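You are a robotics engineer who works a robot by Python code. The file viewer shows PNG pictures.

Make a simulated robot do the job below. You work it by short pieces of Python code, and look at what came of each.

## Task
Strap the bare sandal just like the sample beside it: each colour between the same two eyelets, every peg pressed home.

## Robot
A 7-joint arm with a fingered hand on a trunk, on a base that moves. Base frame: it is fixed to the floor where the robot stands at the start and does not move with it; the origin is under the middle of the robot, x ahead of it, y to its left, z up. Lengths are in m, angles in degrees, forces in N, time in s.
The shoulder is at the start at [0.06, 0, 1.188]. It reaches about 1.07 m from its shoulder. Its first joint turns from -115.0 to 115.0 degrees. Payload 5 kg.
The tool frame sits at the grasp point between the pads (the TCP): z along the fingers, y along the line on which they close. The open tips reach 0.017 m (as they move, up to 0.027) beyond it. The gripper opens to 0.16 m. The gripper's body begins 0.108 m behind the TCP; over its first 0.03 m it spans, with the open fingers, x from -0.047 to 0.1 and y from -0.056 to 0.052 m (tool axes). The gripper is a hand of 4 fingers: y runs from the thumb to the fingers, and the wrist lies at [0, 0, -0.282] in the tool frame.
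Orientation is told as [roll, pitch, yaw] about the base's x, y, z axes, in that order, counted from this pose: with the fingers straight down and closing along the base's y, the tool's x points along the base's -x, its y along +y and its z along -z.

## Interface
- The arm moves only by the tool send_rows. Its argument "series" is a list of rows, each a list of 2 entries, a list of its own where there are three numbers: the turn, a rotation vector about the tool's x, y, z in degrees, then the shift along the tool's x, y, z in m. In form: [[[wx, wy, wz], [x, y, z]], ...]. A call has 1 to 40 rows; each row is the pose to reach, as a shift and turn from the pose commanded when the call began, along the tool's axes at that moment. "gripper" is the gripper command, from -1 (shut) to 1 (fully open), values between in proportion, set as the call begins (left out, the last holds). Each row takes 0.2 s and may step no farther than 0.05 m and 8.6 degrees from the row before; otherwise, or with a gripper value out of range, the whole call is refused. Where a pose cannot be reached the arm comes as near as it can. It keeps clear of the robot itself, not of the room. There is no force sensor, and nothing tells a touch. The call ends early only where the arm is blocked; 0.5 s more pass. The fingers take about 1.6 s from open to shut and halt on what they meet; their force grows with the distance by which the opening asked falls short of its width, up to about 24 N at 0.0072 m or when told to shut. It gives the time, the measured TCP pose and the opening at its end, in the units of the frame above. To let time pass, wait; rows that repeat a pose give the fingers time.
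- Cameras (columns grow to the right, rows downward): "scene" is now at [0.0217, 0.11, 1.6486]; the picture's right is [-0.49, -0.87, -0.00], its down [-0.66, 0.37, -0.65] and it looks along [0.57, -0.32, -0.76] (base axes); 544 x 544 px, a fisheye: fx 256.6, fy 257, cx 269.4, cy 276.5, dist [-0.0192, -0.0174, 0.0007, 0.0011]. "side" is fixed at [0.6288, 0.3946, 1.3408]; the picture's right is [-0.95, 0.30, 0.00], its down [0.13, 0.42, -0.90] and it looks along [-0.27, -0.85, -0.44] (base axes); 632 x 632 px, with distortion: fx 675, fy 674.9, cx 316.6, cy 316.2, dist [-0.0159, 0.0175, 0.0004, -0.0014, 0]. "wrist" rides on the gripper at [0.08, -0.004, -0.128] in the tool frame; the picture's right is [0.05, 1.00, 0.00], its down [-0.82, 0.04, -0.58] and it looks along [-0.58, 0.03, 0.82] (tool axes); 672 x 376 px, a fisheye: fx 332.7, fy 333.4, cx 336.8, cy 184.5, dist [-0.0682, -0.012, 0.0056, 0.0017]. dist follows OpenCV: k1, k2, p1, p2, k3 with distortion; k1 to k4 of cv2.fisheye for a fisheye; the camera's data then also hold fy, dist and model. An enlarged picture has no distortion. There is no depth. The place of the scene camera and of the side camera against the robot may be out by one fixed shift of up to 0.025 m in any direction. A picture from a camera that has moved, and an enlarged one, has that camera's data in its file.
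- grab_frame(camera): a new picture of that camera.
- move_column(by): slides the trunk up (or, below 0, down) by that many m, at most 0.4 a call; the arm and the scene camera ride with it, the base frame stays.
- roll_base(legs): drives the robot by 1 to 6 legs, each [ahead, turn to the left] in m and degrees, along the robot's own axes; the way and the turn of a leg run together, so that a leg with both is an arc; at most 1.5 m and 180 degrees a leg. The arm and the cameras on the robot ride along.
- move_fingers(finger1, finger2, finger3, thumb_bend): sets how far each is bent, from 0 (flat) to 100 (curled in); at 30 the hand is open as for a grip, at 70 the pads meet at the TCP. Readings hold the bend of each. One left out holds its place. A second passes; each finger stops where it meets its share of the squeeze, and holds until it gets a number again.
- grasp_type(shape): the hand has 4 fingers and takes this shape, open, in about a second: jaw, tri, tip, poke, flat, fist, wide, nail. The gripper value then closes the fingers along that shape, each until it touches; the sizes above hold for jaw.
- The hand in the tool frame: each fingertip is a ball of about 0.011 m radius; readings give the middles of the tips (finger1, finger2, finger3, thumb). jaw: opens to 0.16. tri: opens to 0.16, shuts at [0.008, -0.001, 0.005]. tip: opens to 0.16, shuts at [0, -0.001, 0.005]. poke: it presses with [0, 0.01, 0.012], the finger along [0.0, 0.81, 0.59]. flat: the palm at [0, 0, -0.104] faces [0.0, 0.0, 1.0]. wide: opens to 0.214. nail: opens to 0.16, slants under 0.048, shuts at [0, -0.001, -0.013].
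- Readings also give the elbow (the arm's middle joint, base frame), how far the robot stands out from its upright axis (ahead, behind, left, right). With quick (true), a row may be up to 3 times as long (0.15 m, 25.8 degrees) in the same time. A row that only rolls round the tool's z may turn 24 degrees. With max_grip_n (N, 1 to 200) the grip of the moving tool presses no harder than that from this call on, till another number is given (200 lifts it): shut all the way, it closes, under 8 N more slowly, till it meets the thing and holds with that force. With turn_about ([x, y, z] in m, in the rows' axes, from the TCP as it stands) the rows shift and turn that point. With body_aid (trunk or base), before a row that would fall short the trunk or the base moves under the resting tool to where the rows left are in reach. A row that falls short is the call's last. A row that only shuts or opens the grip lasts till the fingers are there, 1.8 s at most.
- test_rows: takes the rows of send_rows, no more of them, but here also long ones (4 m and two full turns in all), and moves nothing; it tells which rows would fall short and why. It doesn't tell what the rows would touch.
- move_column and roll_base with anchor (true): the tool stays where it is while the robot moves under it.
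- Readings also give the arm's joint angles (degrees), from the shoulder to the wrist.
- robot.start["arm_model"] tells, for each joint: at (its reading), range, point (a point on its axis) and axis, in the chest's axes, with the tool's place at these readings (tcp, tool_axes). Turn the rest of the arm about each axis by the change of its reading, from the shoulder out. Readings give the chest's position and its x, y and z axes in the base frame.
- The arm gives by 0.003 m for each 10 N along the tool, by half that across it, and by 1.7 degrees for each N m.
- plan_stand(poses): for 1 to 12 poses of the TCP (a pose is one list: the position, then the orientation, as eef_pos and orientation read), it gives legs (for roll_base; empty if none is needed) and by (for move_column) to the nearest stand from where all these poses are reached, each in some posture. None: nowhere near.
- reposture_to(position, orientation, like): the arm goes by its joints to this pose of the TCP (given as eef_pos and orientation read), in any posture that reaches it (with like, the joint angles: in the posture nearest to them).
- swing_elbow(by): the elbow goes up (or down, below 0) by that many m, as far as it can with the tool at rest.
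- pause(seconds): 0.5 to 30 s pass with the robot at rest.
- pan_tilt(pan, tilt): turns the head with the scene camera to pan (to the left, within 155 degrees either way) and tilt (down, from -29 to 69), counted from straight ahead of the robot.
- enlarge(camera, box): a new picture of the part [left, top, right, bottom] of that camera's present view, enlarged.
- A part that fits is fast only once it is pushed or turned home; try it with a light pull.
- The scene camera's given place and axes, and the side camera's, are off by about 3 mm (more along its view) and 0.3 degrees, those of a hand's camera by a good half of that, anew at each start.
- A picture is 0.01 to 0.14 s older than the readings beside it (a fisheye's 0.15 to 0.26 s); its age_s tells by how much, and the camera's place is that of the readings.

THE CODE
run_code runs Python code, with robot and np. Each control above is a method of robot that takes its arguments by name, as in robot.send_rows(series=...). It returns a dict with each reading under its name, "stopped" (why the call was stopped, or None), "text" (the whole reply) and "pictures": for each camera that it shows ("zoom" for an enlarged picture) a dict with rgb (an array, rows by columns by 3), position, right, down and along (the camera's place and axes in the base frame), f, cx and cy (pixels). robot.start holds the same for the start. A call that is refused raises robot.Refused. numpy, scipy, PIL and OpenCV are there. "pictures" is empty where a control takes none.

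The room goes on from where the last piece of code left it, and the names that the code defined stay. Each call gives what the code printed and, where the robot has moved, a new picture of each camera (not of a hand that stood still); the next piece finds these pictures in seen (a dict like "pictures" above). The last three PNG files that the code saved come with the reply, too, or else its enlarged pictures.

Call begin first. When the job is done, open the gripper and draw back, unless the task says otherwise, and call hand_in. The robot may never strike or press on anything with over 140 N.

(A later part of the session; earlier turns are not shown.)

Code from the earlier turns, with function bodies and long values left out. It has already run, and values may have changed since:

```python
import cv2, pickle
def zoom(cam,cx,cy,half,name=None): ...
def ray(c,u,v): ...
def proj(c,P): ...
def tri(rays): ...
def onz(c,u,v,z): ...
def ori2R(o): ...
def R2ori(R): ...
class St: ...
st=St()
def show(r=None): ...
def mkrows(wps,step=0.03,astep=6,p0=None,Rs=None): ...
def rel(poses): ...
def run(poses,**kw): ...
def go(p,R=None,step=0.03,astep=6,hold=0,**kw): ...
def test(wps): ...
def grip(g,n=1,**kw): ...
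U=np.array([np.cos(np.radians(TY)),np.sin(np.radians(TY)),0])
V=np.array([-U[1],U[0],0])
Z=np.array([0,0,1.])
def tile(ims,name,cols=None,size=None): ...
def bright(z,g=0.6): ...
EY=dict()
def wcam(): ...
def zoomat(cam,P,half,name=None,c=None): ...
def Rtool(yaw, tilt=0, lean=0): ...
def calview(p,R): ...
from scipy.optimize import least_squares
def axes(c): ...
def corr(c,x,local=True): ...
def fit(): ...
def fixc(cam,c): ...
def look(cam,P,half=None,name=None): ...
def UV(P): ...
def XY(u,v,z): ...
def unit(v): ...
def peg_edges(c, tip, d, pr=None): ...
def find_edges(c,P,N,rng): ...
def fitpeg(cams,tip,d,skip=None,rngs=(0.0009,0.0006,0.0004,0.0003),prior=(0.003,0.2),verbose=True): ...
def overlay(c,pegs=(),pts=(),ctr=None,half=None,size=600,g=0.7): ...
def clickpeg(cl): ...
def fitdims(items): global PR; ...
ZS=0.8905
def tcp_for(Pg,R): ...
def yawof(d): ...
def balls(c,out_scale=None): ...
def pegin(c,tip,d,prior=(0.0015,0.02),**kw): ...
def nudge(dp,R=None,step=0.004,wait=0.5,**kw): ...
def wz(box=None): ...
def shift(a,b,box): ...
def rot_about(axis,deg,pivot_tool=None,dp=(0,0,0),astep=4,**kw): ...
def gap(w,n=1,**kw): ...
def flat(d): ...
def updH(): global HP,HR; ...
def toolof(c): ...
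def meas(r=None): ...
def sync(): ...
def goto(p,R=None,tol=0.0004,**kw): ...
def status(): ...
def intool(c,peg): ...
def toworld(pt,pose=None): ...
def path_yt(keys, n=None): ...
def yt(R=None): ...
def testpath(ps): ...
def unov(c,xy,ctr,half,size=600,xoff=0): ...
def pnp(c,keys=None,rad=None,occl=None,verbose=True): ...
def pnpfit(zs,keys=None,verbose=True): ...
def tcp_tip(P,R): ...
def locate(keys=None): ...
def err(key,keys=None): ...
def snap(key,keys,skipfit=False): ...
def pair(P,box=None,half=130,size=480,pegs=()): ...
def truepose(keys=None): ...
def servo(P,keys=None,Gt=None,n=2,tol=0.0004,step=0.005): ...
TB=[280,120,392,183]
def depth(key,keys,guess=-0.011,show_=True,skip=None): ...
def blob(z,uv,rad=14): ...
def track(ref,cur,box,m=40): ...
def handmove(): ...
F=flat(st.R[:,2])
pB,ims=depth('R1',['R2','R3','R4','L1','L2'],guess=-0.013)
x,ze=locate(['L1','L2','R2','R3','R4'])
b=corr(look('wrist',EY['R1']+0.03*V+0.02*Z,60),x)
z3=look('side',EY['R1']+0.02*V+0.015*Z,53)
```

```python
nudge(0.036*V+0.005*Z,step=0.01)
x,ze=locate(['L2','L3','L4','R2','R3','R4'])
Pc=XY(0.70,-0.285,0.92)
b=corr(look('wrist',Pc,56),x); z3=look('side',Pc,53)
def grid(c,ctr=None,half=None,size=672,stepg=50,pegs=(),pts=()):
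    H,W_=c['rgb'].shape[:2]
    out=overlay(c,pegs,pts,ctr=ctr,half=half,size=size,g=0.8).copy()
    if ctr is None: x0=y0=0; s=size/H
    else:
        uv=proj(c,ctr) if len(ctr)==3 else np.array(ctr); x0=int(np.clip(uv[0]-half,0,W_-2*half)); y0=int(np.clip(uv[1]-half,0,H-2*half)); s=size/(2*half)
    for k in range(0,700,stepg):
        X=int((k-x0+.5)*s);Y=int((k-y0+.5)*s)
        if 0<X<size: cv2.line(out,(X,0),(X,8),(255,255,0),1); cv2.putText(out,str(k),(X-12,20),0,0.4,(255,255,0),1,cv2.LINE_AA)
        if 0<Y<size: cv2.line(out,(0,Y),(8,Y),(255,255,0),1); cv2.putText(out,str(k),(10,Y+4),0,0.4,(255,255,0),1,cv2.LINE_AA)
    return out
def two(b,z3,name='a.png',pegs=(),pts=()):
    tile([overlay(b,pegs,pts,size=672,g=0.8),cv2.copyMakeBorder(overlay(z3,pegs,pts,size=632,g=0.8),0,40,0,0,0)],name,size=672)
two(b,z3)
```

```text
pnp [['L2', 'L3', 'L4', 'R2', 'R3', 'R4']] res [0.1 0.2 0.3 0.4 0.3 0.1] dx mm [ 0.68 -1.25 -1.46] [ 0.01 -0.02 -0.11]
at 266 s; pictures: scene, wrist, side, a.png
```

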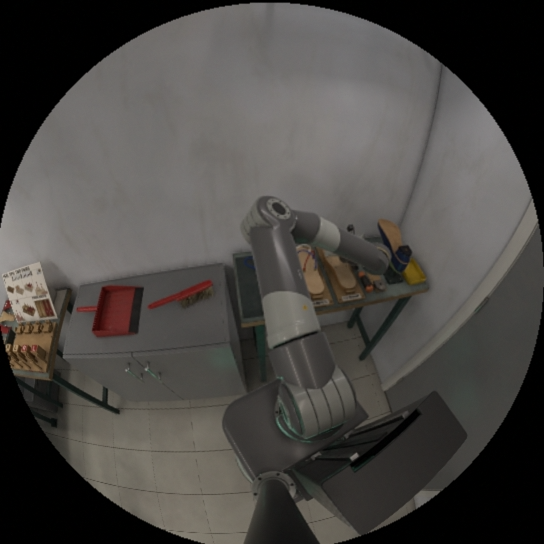

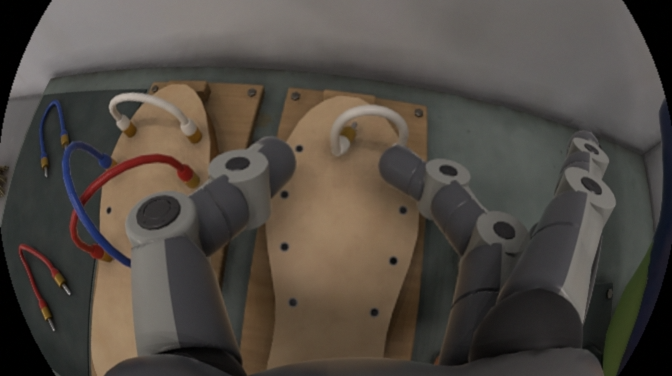

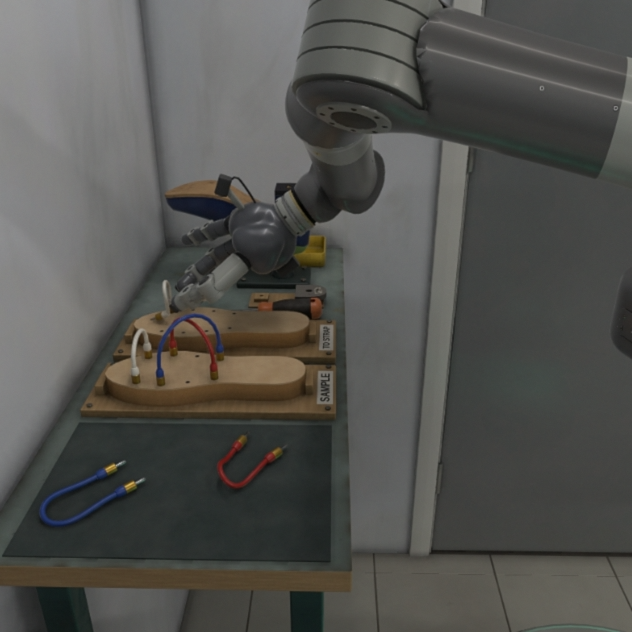

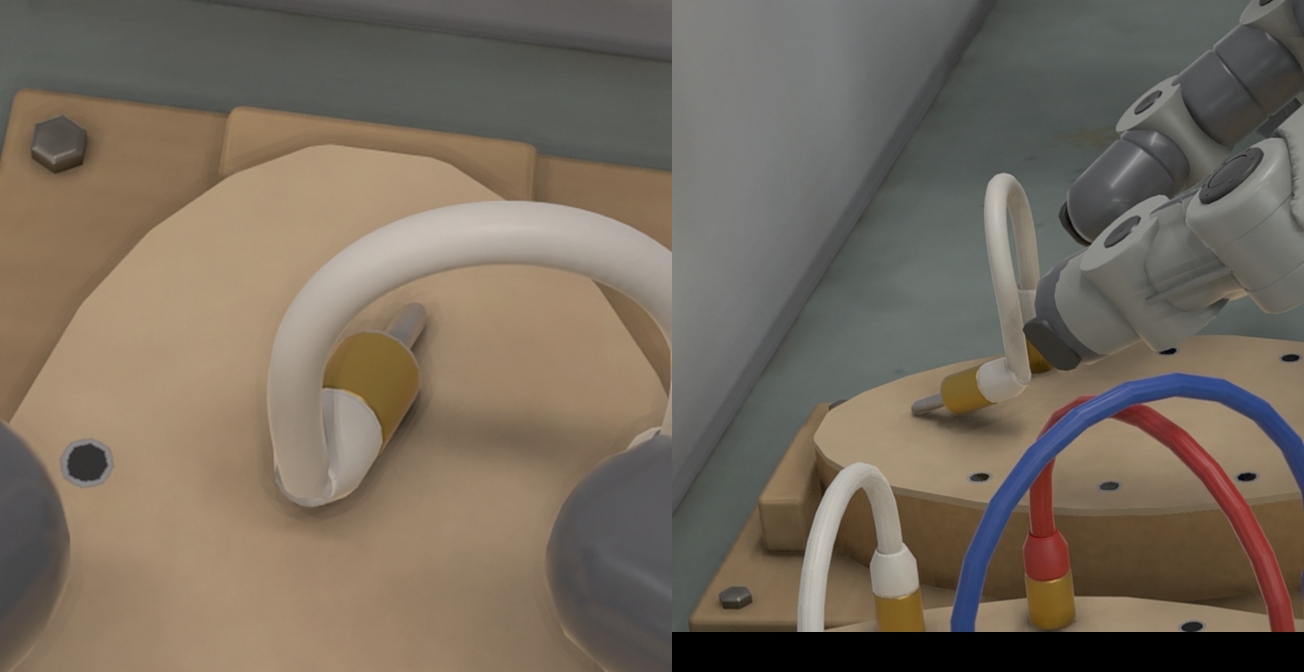

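```python
t,d=clickpeg([(b,(417,308),(306,481)),(z3,(914-672,410),(1019-672,372))]); pA=fitpeg([b,z3],t,d,skip=[('cap',),()]); J=pA[0]-0.0355*pA[1]; print('back',UV(J),np.degrees(np.arcsin(-pA[1][2])))
def cordpt(cs,ps,cw,line):
    r1=ray(cs,*ps); best=None
    for (a,b_) in zip(line[:-1],line[1:]):
        for s in np.linspace(0,1,30):
            q=np.array(a)*(1-s)+np.array(b_)*s; P,e=tri([r1,ray(cw,*q)])
            if best is None or e[0]<best[1]: best=(P,e[0],q)
    return best
line=[(306,481),(298,430),(296,380),(305,335),(335,292),(380,262)]
CP=[]
for ps in[(1017-672,355),(1012-672,330),(1007-672,305),(1001-672,275),(997-672,240)]:
    P,e,q=cordpt(z3,ps,b,line); CP.append(P); print(UV(P),round(e,5),q,np.linalg.norm(P-J))
two(b,z3,pegs=[pA],pts=CP+[J])
```

```text
click len 0.0351 [0.0003 0.0003 0.0003 0.0003]
fit n [37, 52] med res px 0.24 tipUV [ 0.7236 -0.2936  0.8912] dUV [ 0.8635 -0.2741 -0.4234]
back [ 0.6929 -0.2839  0.9062] 25.051316455041533
[ 0.6939 -0.2833  0.9111] 0.0 [301.8621 454.6207] 0.004960274171975753
[ 0.6942 -0.2826  0.9181] 0.0 [297.5172 417.931 ] 0.01202283745978279
[ 0.6946 -0.2821  0.925 ] 3e-05 [296. 380.] 0.01887173005193744
[ 0.6954 -0.2828  0.9326] 3e-05 [307.069  332.0345] 0.026474987262713693
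[ 0.6963 -0.2861  0.9403] 0.0 [350.5172 281.6552] 0.03425966818192312
at 266 s; pictures: a.png
```

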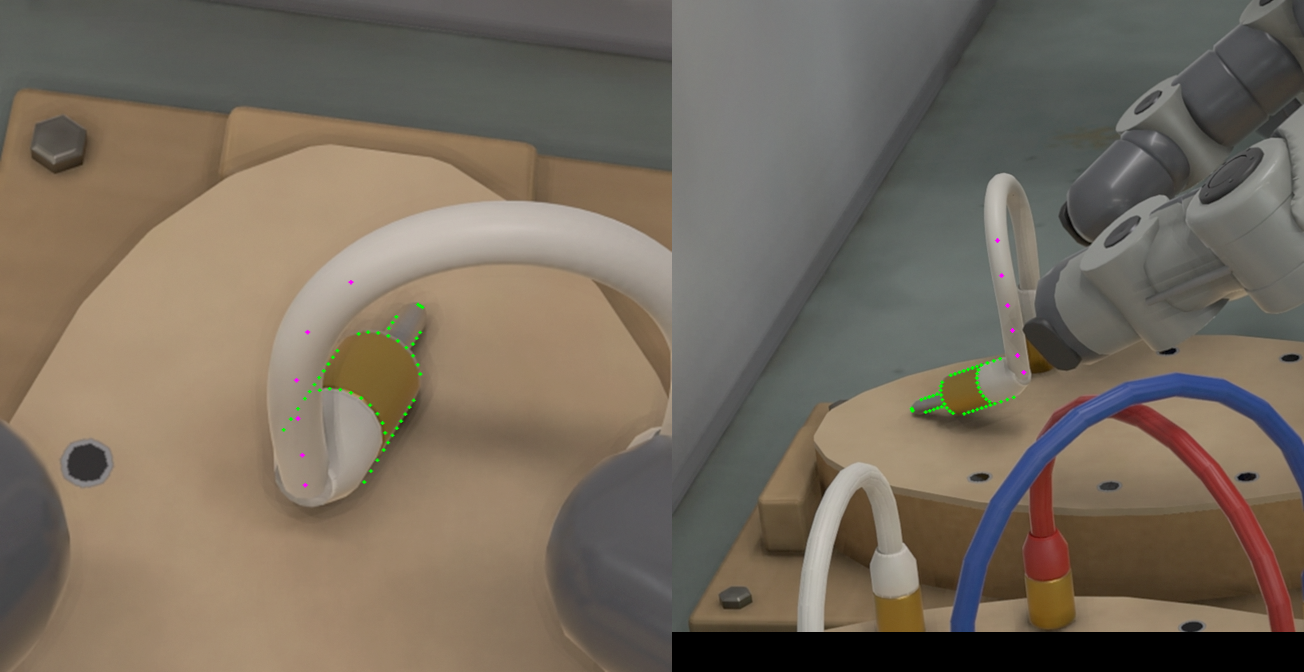

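```python
Rq=Rtool(153,-55); Pg=XY(0.6942,-0.2827,0.917); F=flat(Rq[:,2])
gap(0.015)
(p,R),x=truepose(['L2','L3','L4','R2','R3','R4']); st.off=st.p-p
go(tcp_for(Pg-0.024*F,Rq)+st.off,Rq,step=0.008,astep=3); st.last=robot.pause(seconds=0.5)
AK=['L1','L2','L3','L4','R2','R3','R4']
x=servo(Pg-0.024*F,AK,n=1)
nudge(0.024*F,step=0.005); x=servo(Pg,AK,n=1,tol=0.0008)
i0=bright(wz(TB)); 
r=grip(0.002/0.08-1,1,max_grip_n=5); st.last=robot.pause(seconds=0.5); status()
z3=look('side',Pg,53); tile([i0,bright(wz(TB)),overlay(z3,ctr=Pg,half=200)],'a.png',size=600)
```

```text
pnp [['L3', 'L4', 'R3', 'R4']] res [0.3 0.4 0.2 0.1] dx mm [ 0.57 -1.04 -1.49] [ 0.06  0.01 -0.13]
pnp [['L3', 'L4', 'R3', 'R4']] res [22.9 25.2 28.1 25.9] dx mm [ 0.26 -0.12 -1.6 ] [ 0.01  0.01 -0.11]
servo err [-0.26  0.28 -0.34]
pnp [['L3', 'L4', 'R3', 'R4']] res [20.9 23.6 26.7 24.3] dx mm [ 0.33 -0.09 -1.51] [ 0.01  0.02 -0.14]
servo err [-0.27  0.36 -0.35]
pnp [['L2', 'L3', 'L4', 'R3', 'R4']] res [0.2 0.8 0.4 0.1 0.1] dx mm [0.46 0.06 0.14] [-0.03 -0.   -0.11]
servo err [ 0.39 -0.71  0.33]
pnp [['L2', 'L3', 'L4', 'R3', 'R4']] res [0.2 0.6 0.6 0.1 0.3] dx mm [ 0.55  0.21 -1.09] [-0.05 -0.02 -0.08]
servo err [0.46 0.22 0.22]
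UV [ 0.6908 -0.2822  0.9185] lag mm [-0.1 -0.6  1. ] ori [ -0.1  55.1 152.9] gap 0.0 bend [13.0, 69.0, 16.0, 70.0] tips [0.0, 0.011, 0.0083] [0.0, -0.0141, 0.0045]
at 276 s; pictures: scene, wrist, side, a.png
```

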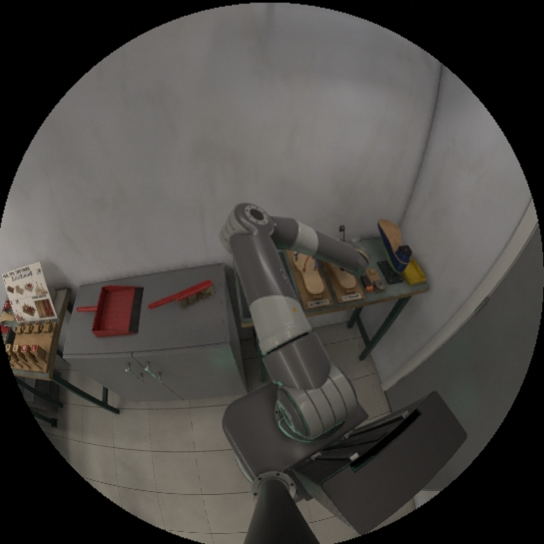

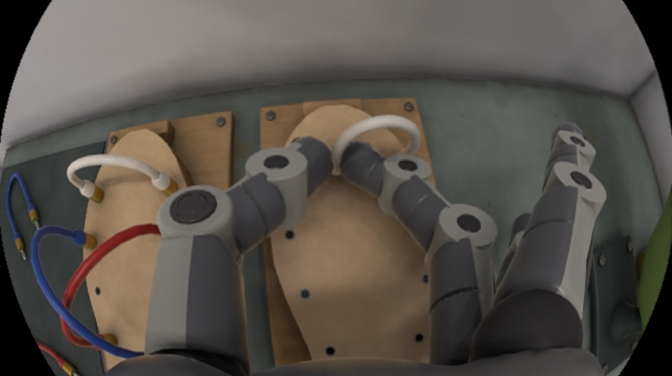

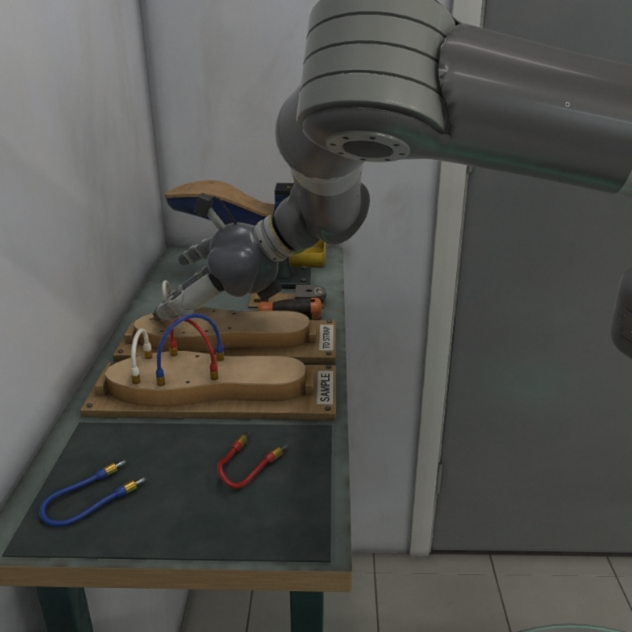

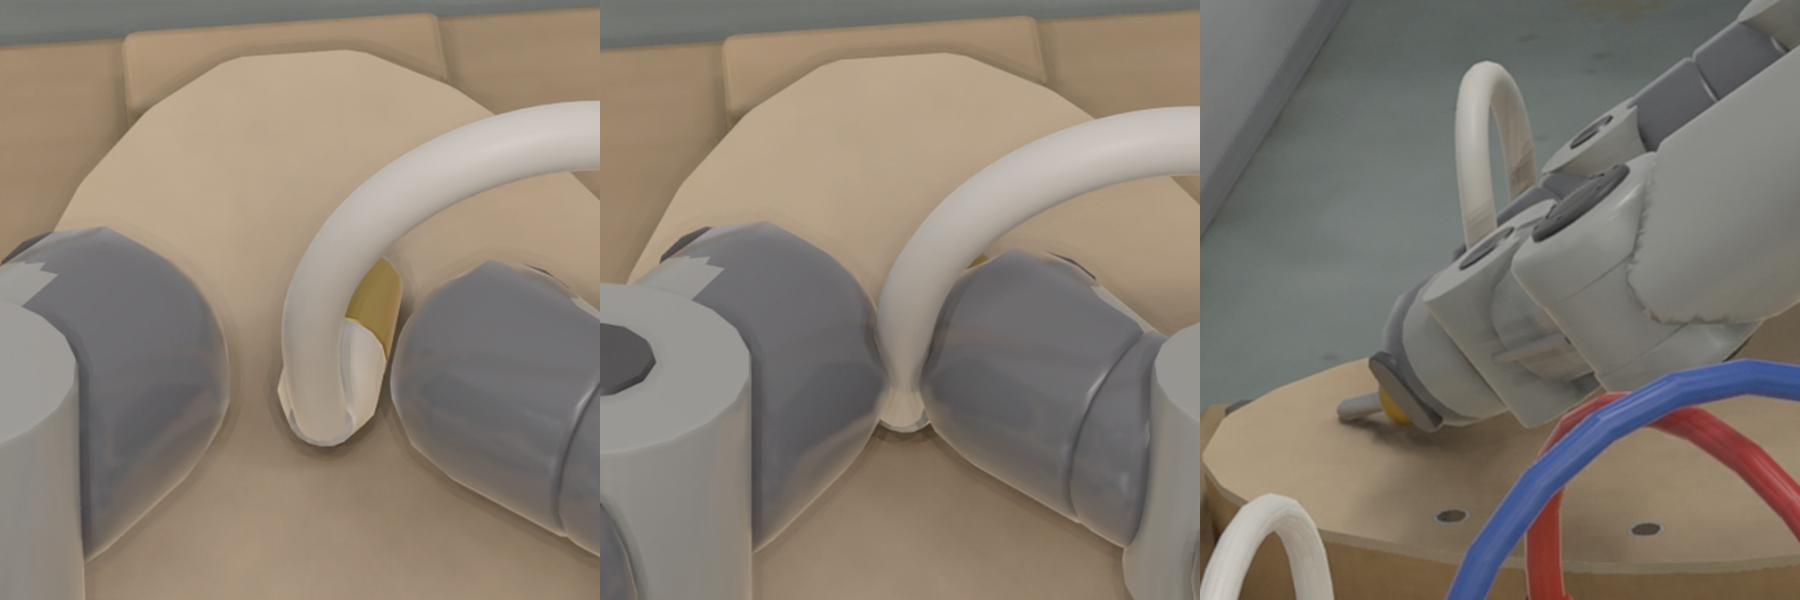

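```python
def pnpfit(zs,keys=None,verbose=True):
    obs=[pnp(z,keys) for z in zs]
    def res(x):
        out=[(proj(corr(z,x),EY[k])-b)/(0.3*z['f']/1500) for z,o in zip(zs,obs) for k,b in o.items()]
        return np.concatenate(out+[x[:3]/0.001,x[3:]/np.radians(0.12)])
    while True:
        s=least_squares(res,np.zeros(6),x_scale=1e-3)
        e=np.abs(s.fun[:-6]).reshape(-1,2).max(1); items=[(o,k) for o in obs for k in o]
        if len(e)<=2 or e.max()<2.0: break
        best=None
        for o,k in items:
            bb=o.pop(k); c_=least_squares(res,np.zeros(6),x_scale=1e-3).cost; o[k]=bb
            if best is None or c_<best[0]: best=(c_,o,k)
        best[1].pop(best[2])
    if verbose: print('pnp',[list(o) for o in obs],'maxres',np.round(e.max(),1) if len(e) else None,'dx mm',np.round(s.x[:3]*1000,1))
    return s.x
nudge(0.012*Z,step=0.003); z3=look('side',Pg,53); ims=[overlay(z3,ctr=Pg,half=150,size=480)]
rot_about(Z,12,dp=0.016*Z+0.0*V,astep=2); nudge(0.0055*U+0.0234*V,step=0.004,wait=1.5); status()
x,ze=locate(AK); Pc=EY['L1']+0.02*Z
b=corr(wz([280,135,392,198]),x); z3=look('side',Pc,53)
two(b,z3,pts=[EY['L1']]); tile(ims,'b.png')
```

```text
UV [ 0.6964 -0.2617  0.9454] lag mm [-0.2  1.6  2.2] ori [ -0.5  54.9 164.2] gap 0.0 bend [23.0, 69.0, 23.0, 70.0] tips [0.0, 0.011, 0.0083] [0.0, -0.0141, 0.0045]
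pnp [['L1', 'L2', 'L3', 'L4', 'R4']] maxres 1.5 dx mm [ 0.   0.8 -1.5]
at 283 s; pictures: scene, wrist, side, a.png, b.png
```

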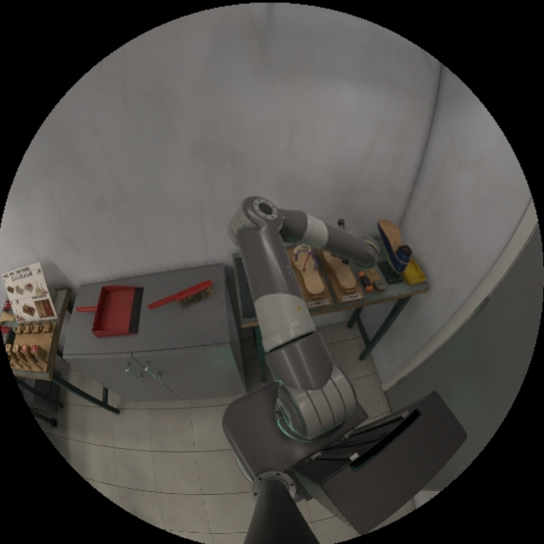

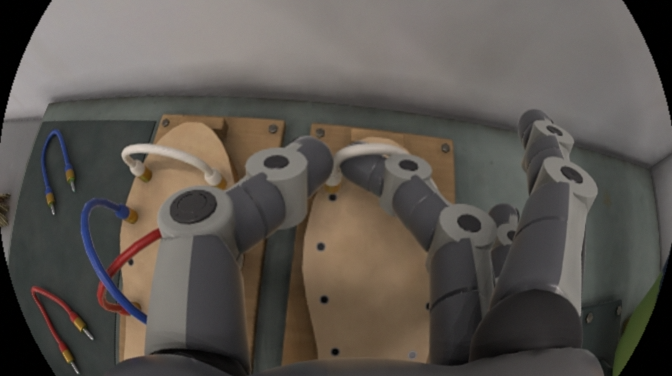

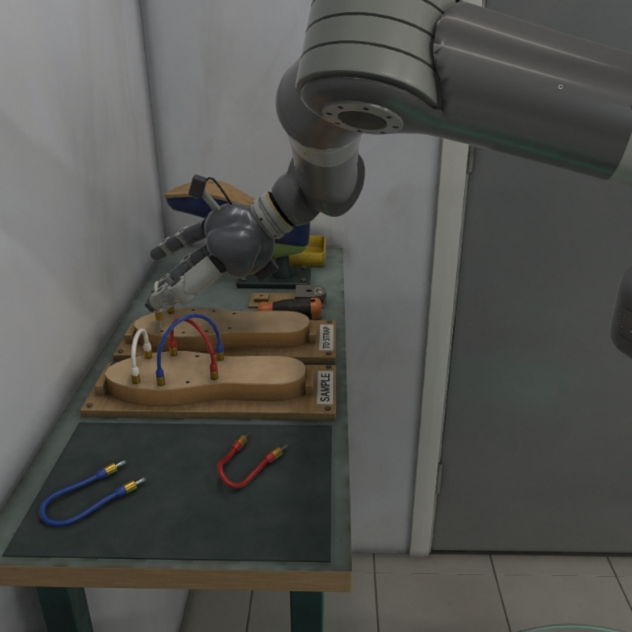

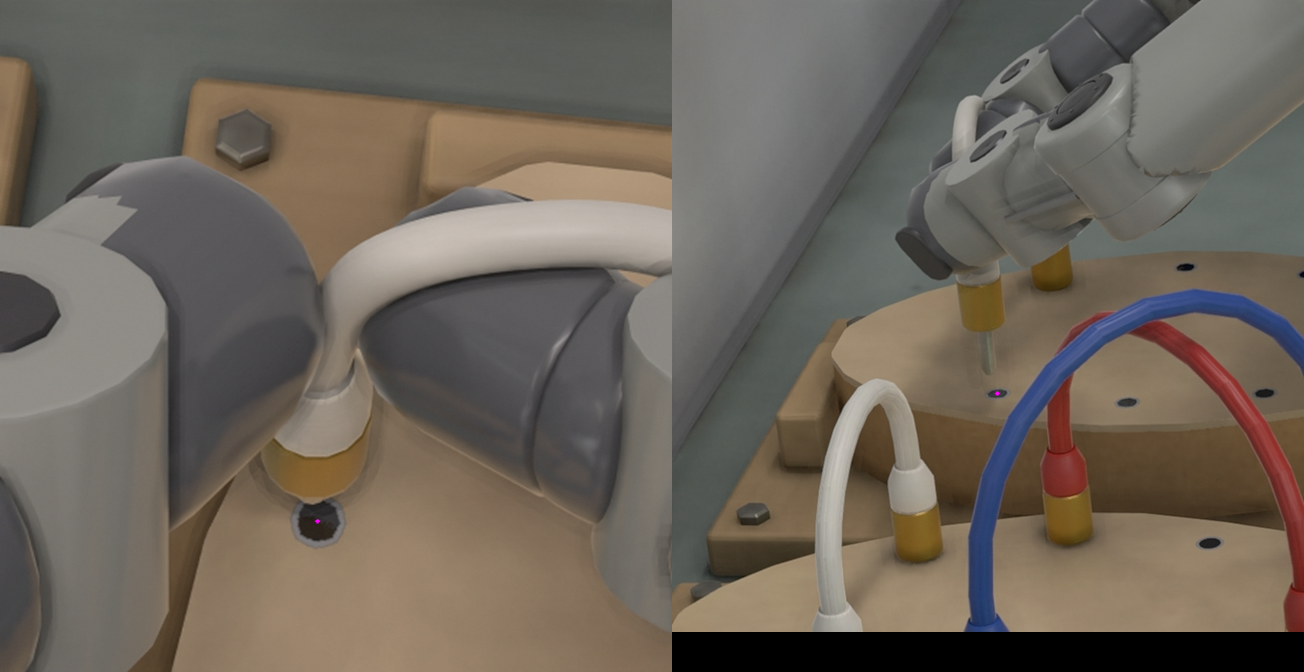

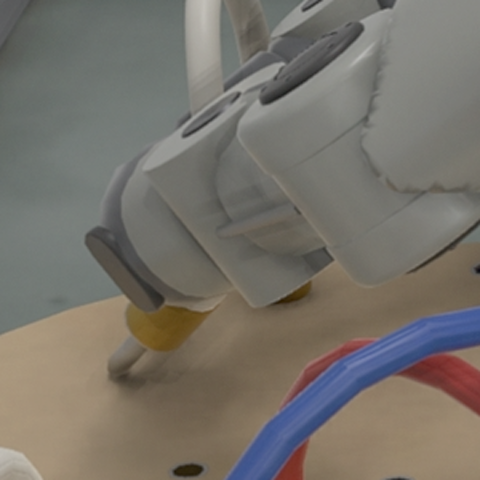

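```python
def pegviews(key,keys,guess,box=None,skip=None,rngs=(0.0012,0.0009,0.0006,0.0004,0.0003),prior=(0.003,0.2)):
    x,ze=locate(keys); b=corr(wz(box or [280,135,392,198]),x); z3=look('side',EY[key]+0.02*Z,53)
    pg=fitpeg([b,z3],*guess,skip=skip,rngs=rngs,prior=prior); print('tip-eyelet',np.round(UV(pg[0]-EY[key])*1000,2))
    return pg,b,z3
def ov2(pg,b,z3,key,size=480): return [overlay(b,[pg],[EY[key]],ctr=EY[key]+0.012*Z,half=190,size=size),overlay(z3,[pg],[EY[key]],ctr=EY[key]+0.012*Z,half=90,size=size)]
t,e=tri([ray(b,312,499),ray(z3,989-672,374)]); print(UV(t-EY['L1'])*1000,e)
SK=[('tip','pin'),('cap',)]
pg=fitpeg([b,z3],t,-Z,skip=SK); e=pg[0]-EY['L1']; print(UV(e)*1000); i1=ov2(pg,b,z3,'L1')
dp=-e+0.0015*Z; nudge(dp,step=0.001,wait=1.0)
pg,b,z3=pegviews('L1',AK[1:],(pg[0]+dp,pg[1]),skip=SK); tile(i1+ov2(pg,b,z3,'L1'),'a.png')
```

```text
[0.8735 0.7424 5.4093] [np.float64(0.00027466671125274053), np.float64(0.00027466671125292213)]
fit n [26, 49] med res px 0.28 tipUV [ 0.7003 -0.2577  0.8967] dUV [-0.021   0.0229 -0.9995]
[0.5629 1.5609 6.2921]
pnp [['L2', 'L3']] maxres 0.4 dx mm [ 0.   0.9 -1.6]
fit n [28, 46] med res px 0.27 tipUV [ 0.7003 -0.2595  0.8934] dUV [-0.0206 -0.014  -0.9997]
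tip-eyelet [ 0.5  -0.21  2.98]
at 285 s; pictures: scene, wrist, side, a.png
```

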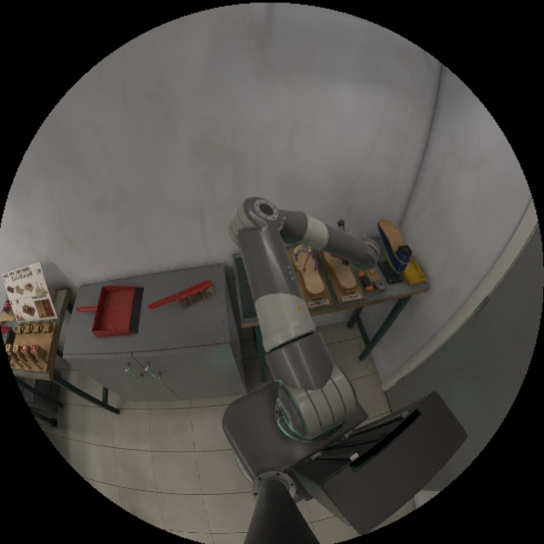

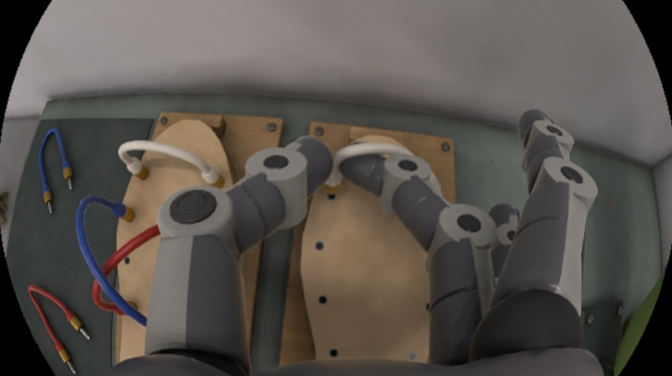

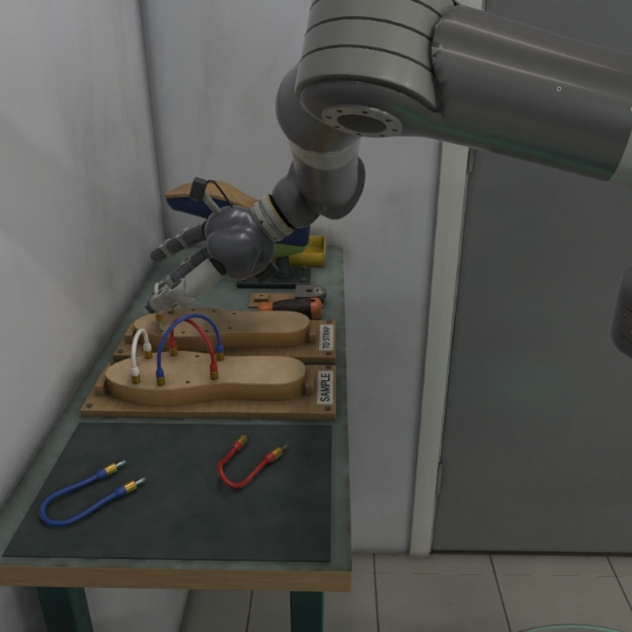

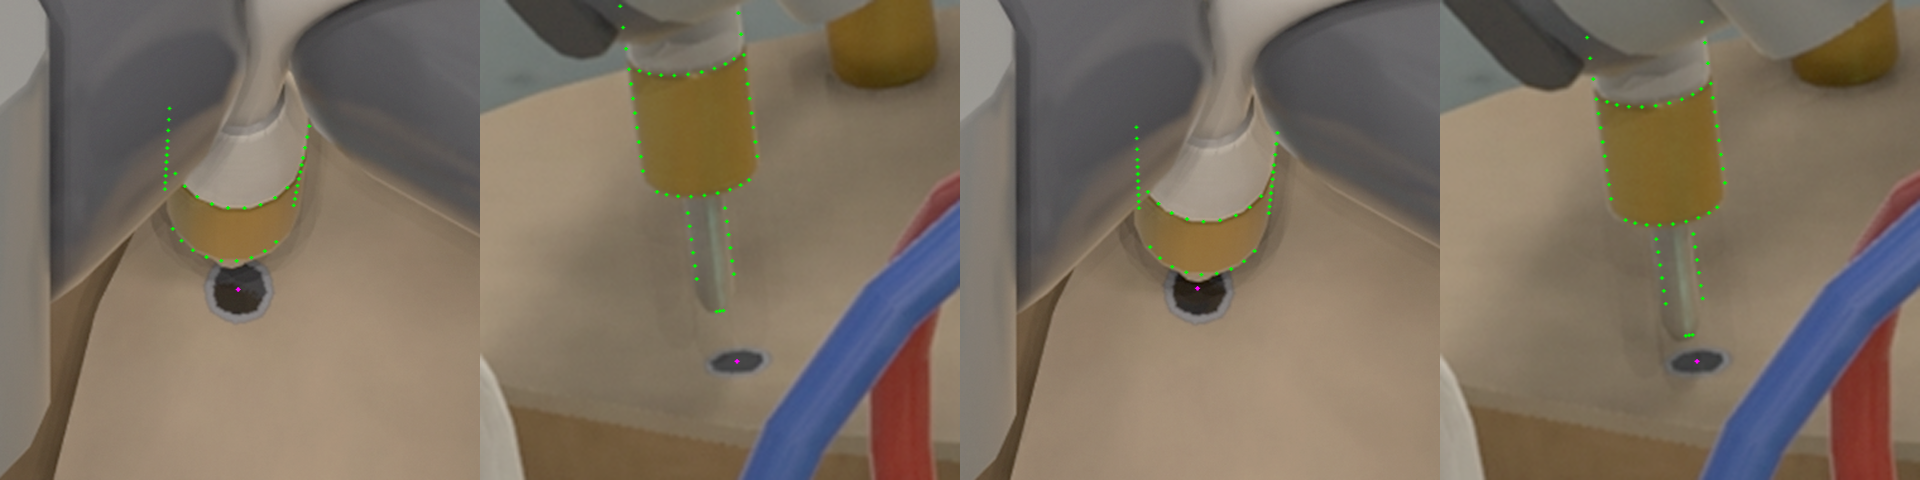

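```python
dp=-0.0009*U+0.0002*V-0.002*Z; nudge(dp,step=0.001,wait=1.0)
pg,b,z3=pegviews('L1',AK[1:],(pg[0]+dp,pg[1]),skip=SK); i1=ov2(pg,b,z3,'L1')
e=pg[0]-EY['L1']
if np.linalg.norm(e[:2])<0.0007:
    dp=-0.004*Z; nudge(dp,step=0.001)
    pg,b,z3=pegviews('L1',AK[1:],(pg[0]+dp,pg[1]),skip=[('tip','pin'),('cap','tip')])
tile(i1+ov2(pg,b,z3,'L1'),'a.png')
```

```text
pnp [['L2', 'L3']] maxres 0.2 dx mm [ 1.3  1.2 -1.2]
fit n [23, 47] med res px 0.25 tipUV [ 0.6993 -0.258   0.8915] dUV [-0.0175  0.031  -0.9994]
tip-eyelet [-0.46  1.3   1.06]
at 287 s; pictures: scene, wrist, side, a.png
```

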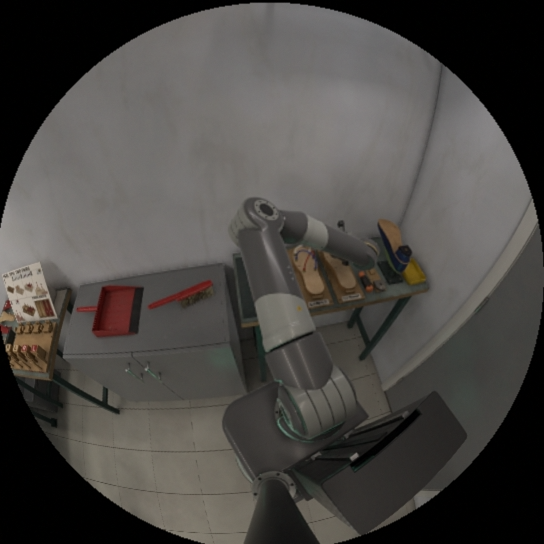

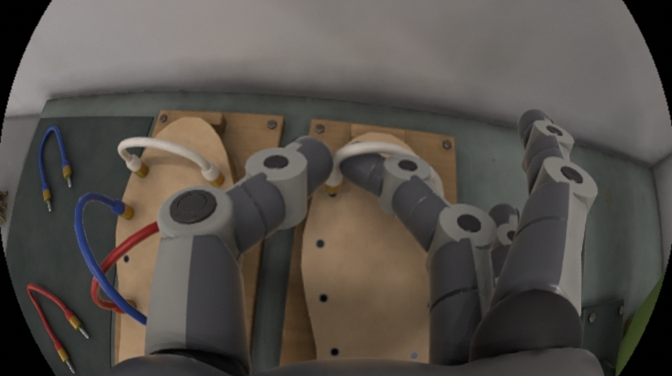

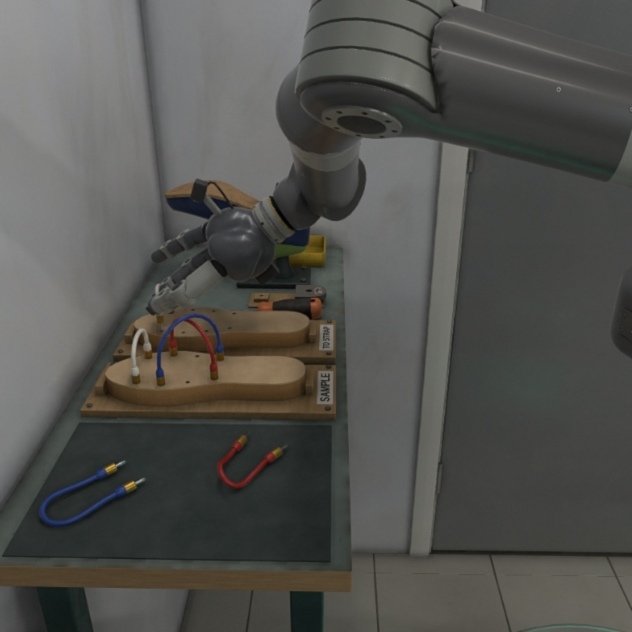

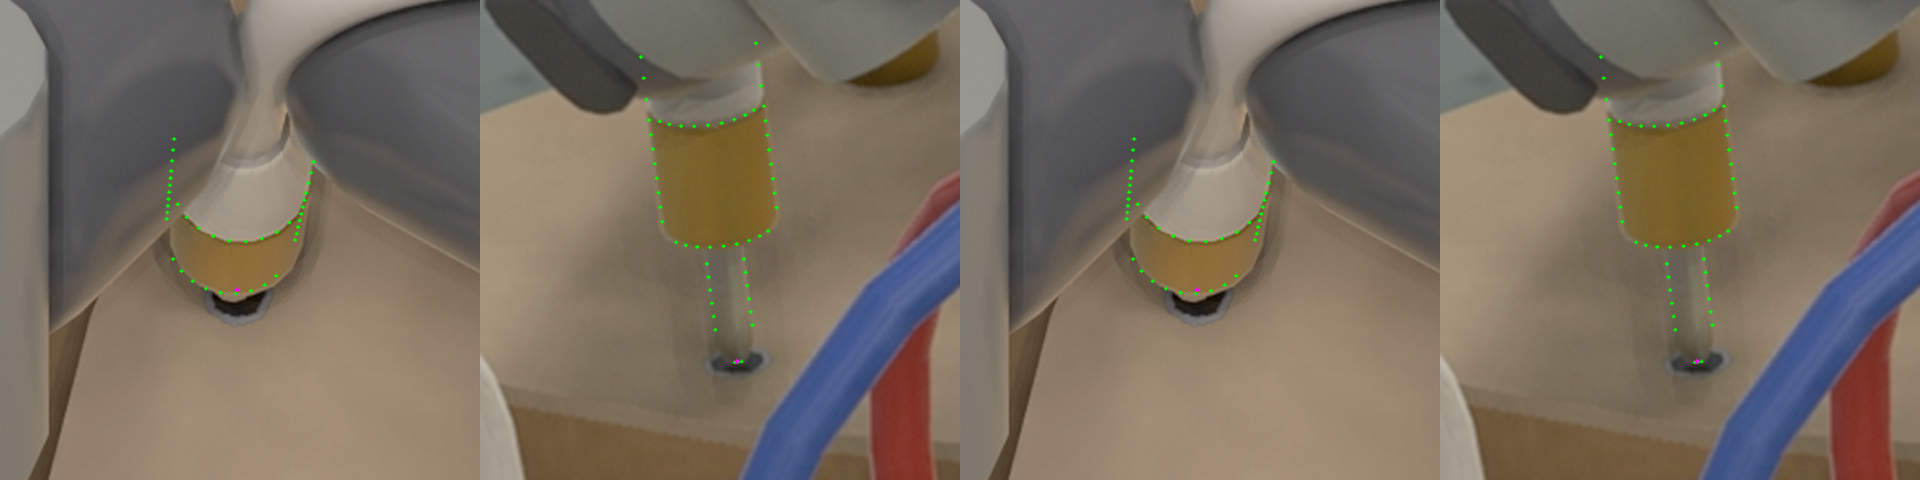

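```python
dp=-0.0035*Z-0.0002*V; nudge(dp,step=0.001)
pg,b,z3=pegviews('L1',AK[1:],(EY['L1']-0.0025*Z,-Z),skip=[('tip','pin'),('cap','tip')],prior=(0.002,0.05)); i1=ov2(pg,b,z3,'L1')
dp=-0.0015*Z; nudge(dp,step=0.001)
pg,b,z3=pegviews('L1',AK[1:],(EY['L1']-0.003*Z,-Z),skip=[('tip','pin'),('cap','tip')],prior=(0.002,0.05))
tile(i1+ov2(pg,b,z3,'L1'),'a.png'); status()
```

```text
pnp [['L2', 'L3', 'L4', 'R4']] maxres 0.7 dx mm [ 1.5  1.2 -0.4]
fit n [27, 39] med res px 0.28 tipUV [ 0.6992 -0.2585  0.8885] dUV [-0.023   0.0353 -0.9991]
tip-eyelet [-0.56  0.77 -1.96]
pnp [['L2', 'L3', 'L4', 'R4']] maxres 0.6 dx mm [ 1.  -0.4 -1.8]
fit n [27, 40] med res px 0.31 tipUV [ 0.6993 -0.2587  0.8881] dUV [-0.0188  0.0358 -0.9992]
tip-eyelet [-0.49  0.56 -2.39]
UV [ 0.6947 -0.2613  0.935 ] lag mm [ 0.  -0.4  0.7] ori [ -0.3  55.  164.6] gap 0.0 bend [23.0, 69.0, 23.0, 70.0] tips [0.0, 0.011, 0.0083] [-0.0003, -0.0145, 0.0058]
at 290 s; pictures: scene, wrist, side, a.png
```

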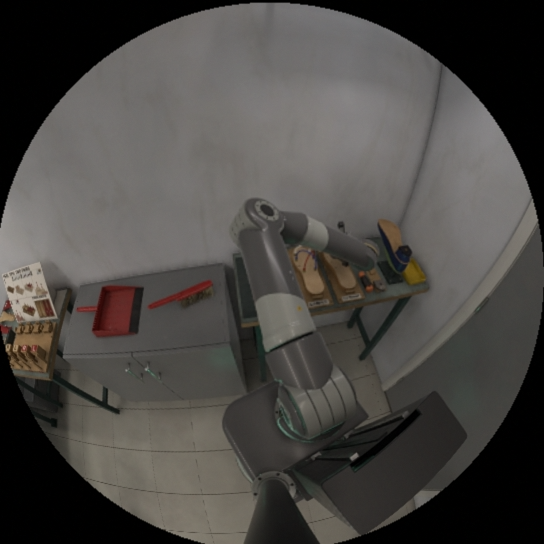

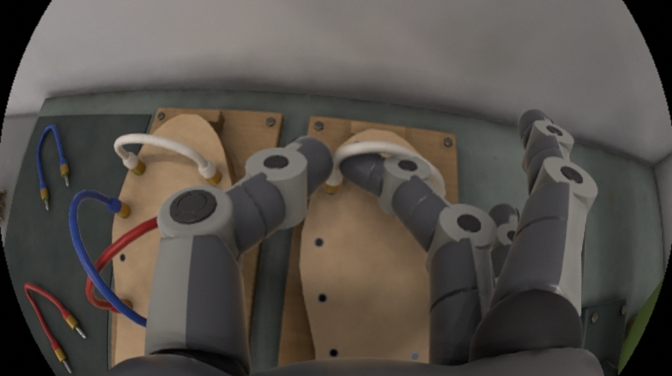

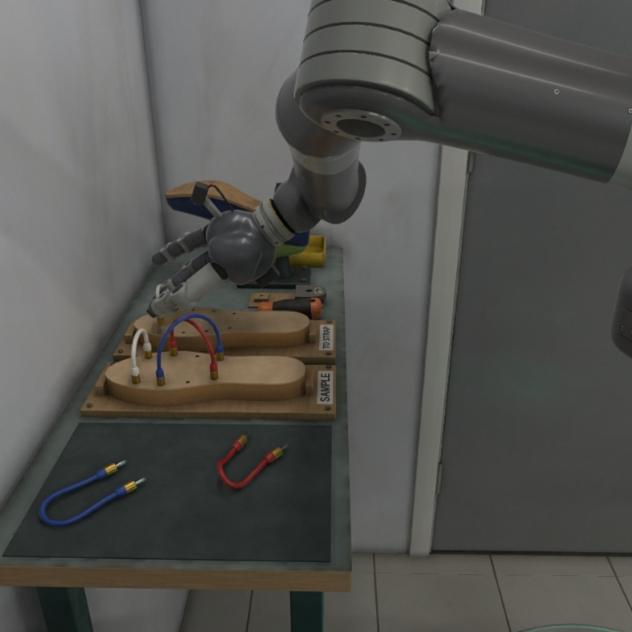

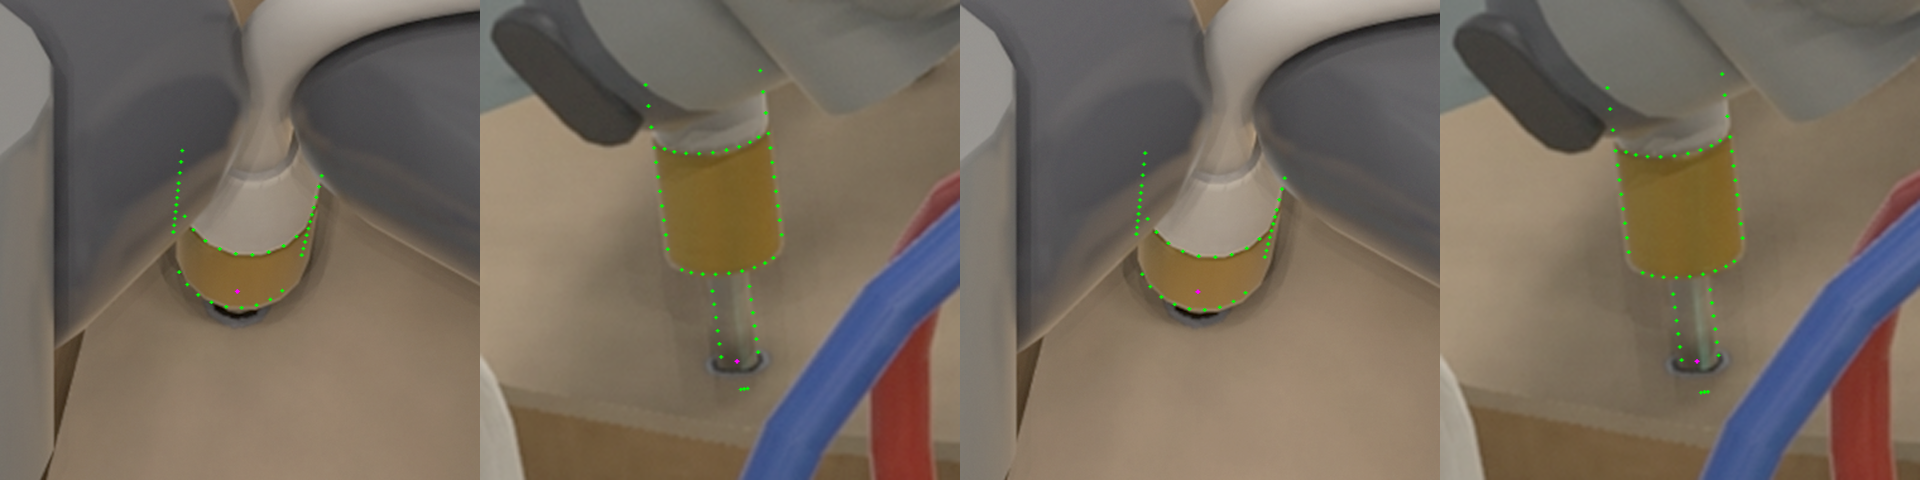

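```python
ims=[]
for i in range(2):
    nudge(-0.002*Z-0.0002*U+0.0003*V,step=0.001)
    pg,b,z3=pegviews('L1',AK[1:],(pg[0]-0.0005*Z,pg[1]),skip=[('tip','pin'),('cap','tip')],prior=(0.002,0.05)); ims+=ov2(pg,b,z3,'L1')
    if abs(UV(pg[1])[0])>0.08: break
tile(ims,'a.png'); status()
```

```text
pnp [['L2', 'L3', 'L4', 'R4']] maxres 1.5 dx mm [ 0.6 -0.2 -0.9]
fit n [31, 41] med res px 0.21 tipUV [ 0.6992 -0.2599  0.887 ] dUV [-0.0219 -0.0286 -0.9994]
tip-eyelet [-0.58 -0.59 -3.45]
pnp [['L2', 'L3', 'L4', 'R4']] maxres 0.6 dx mm [ 1.3  0.8 -1.4]
fit n [29, 41] med res px 0.23 tipUV [ 0.6995 -0.2601  0.8858] dUV [ 0.001  -0.0385 -0.9993]
tip-eyelet [-0.31 -0.78 -4.61]
UV [ 0.6951 -0.2601  0.9332] lag mm [-0.8 -1.  -1.4] ori [ -0.3  55.2 164.5] gap 0.0 bend [23.0, 70.0, 23.0, 70.0] tips [0.0, 0.011, 0.0083] [-0.0003, -0.0145, 0.0058]
at 292 s; pictures: scene, wrist, side, a.png
```

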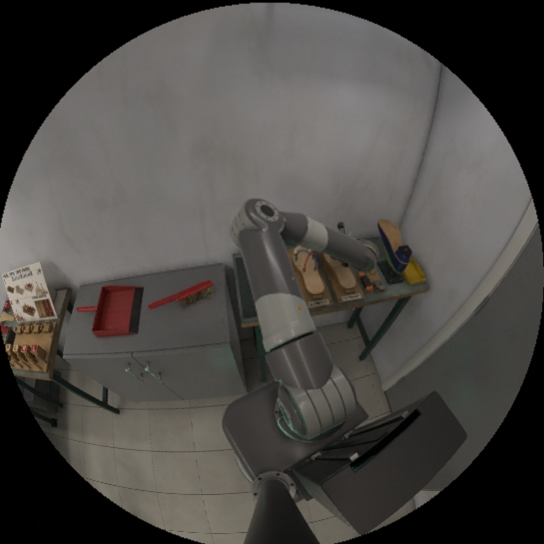

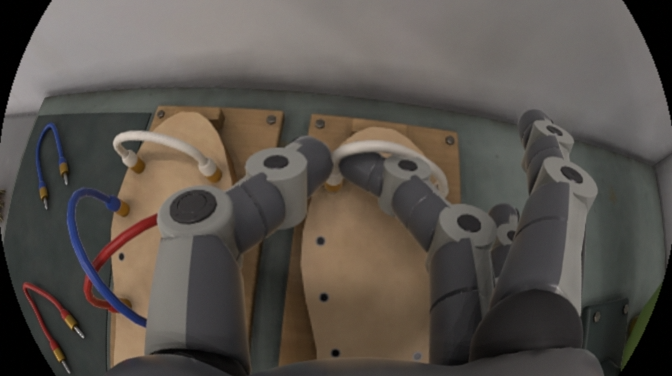

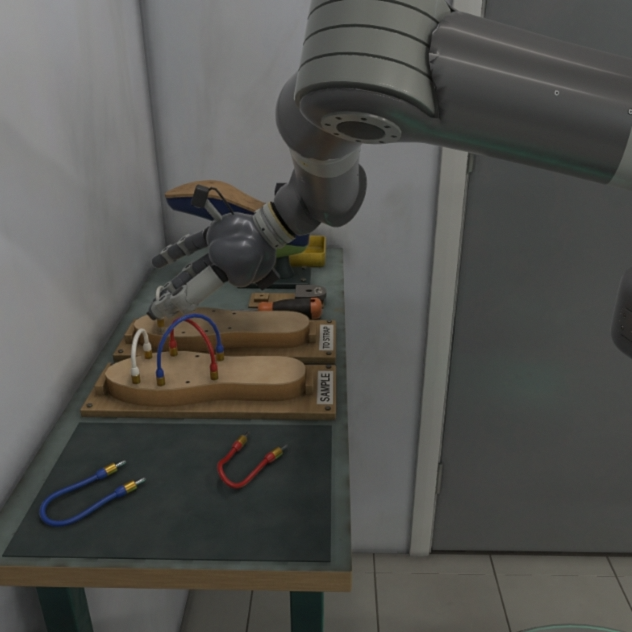

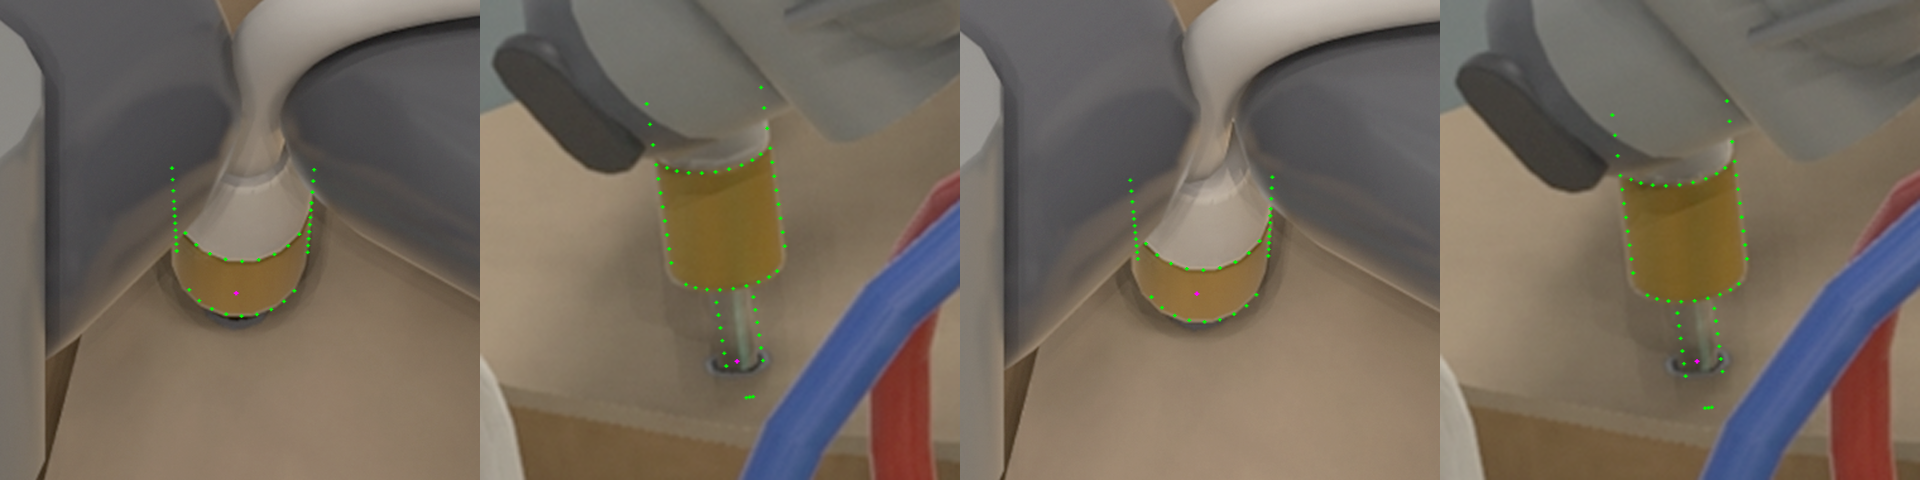

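```python
ims=[]
for i in range(3):
    nudge(-0.002*Z+0.0002*U,step=0.001)
    pg,b,z3=pegviews('L1',AK[1:],(pg[0]-0.001*Z,pg[1]),skip=[('tip','pin'),('cap','tip')],prior=(0.002,0.05)); ims+=ov2(pg,b,z3,'L1')
    if abs(UV(pg[1])[0])>0.07 or pg[0][2]<ZS-0.0075: break
tile(ims[-4:],'a.png'); status()
```

```text
pnp [['L2', 'L3', 'R4']] maxres 0.3 dx mm [0.6 0.5 0.2]
fit n [29, 39] med res px 0.25 tipUV [ 0.6991 -0.2601  0.8838] dUV [-0.0068 -0.0683 -0.9976]
tip-eyelet [-0.63 -0.83 -6.66]
pnp [['L2', 'L3', 'R4']] maxres 1.4 dx mm [ 0.3 -0.9 -2.2]
fit n [30, 39] med res px 0.37 tipUV [ 0.699  -0.2601  0.883 ] dUV [-0.0405 -0.0456 -0.9981]
tip-eyelet [-0.81 -0.75 -7.47]
UV [ 0.6948 -0.2603  0.928 ] lag mm [-0.1 -0.7 -0.2] ori [ -0.4  55.1 164.5] gap 0.0 bend [23.0, 70.0, 23.0, 70.0] tips [-0.0005, 0.0112, 0.0081] [0.0, -0.0146, 0.005]
at 295 s; pictures: scene, wrist, side, a.png
```

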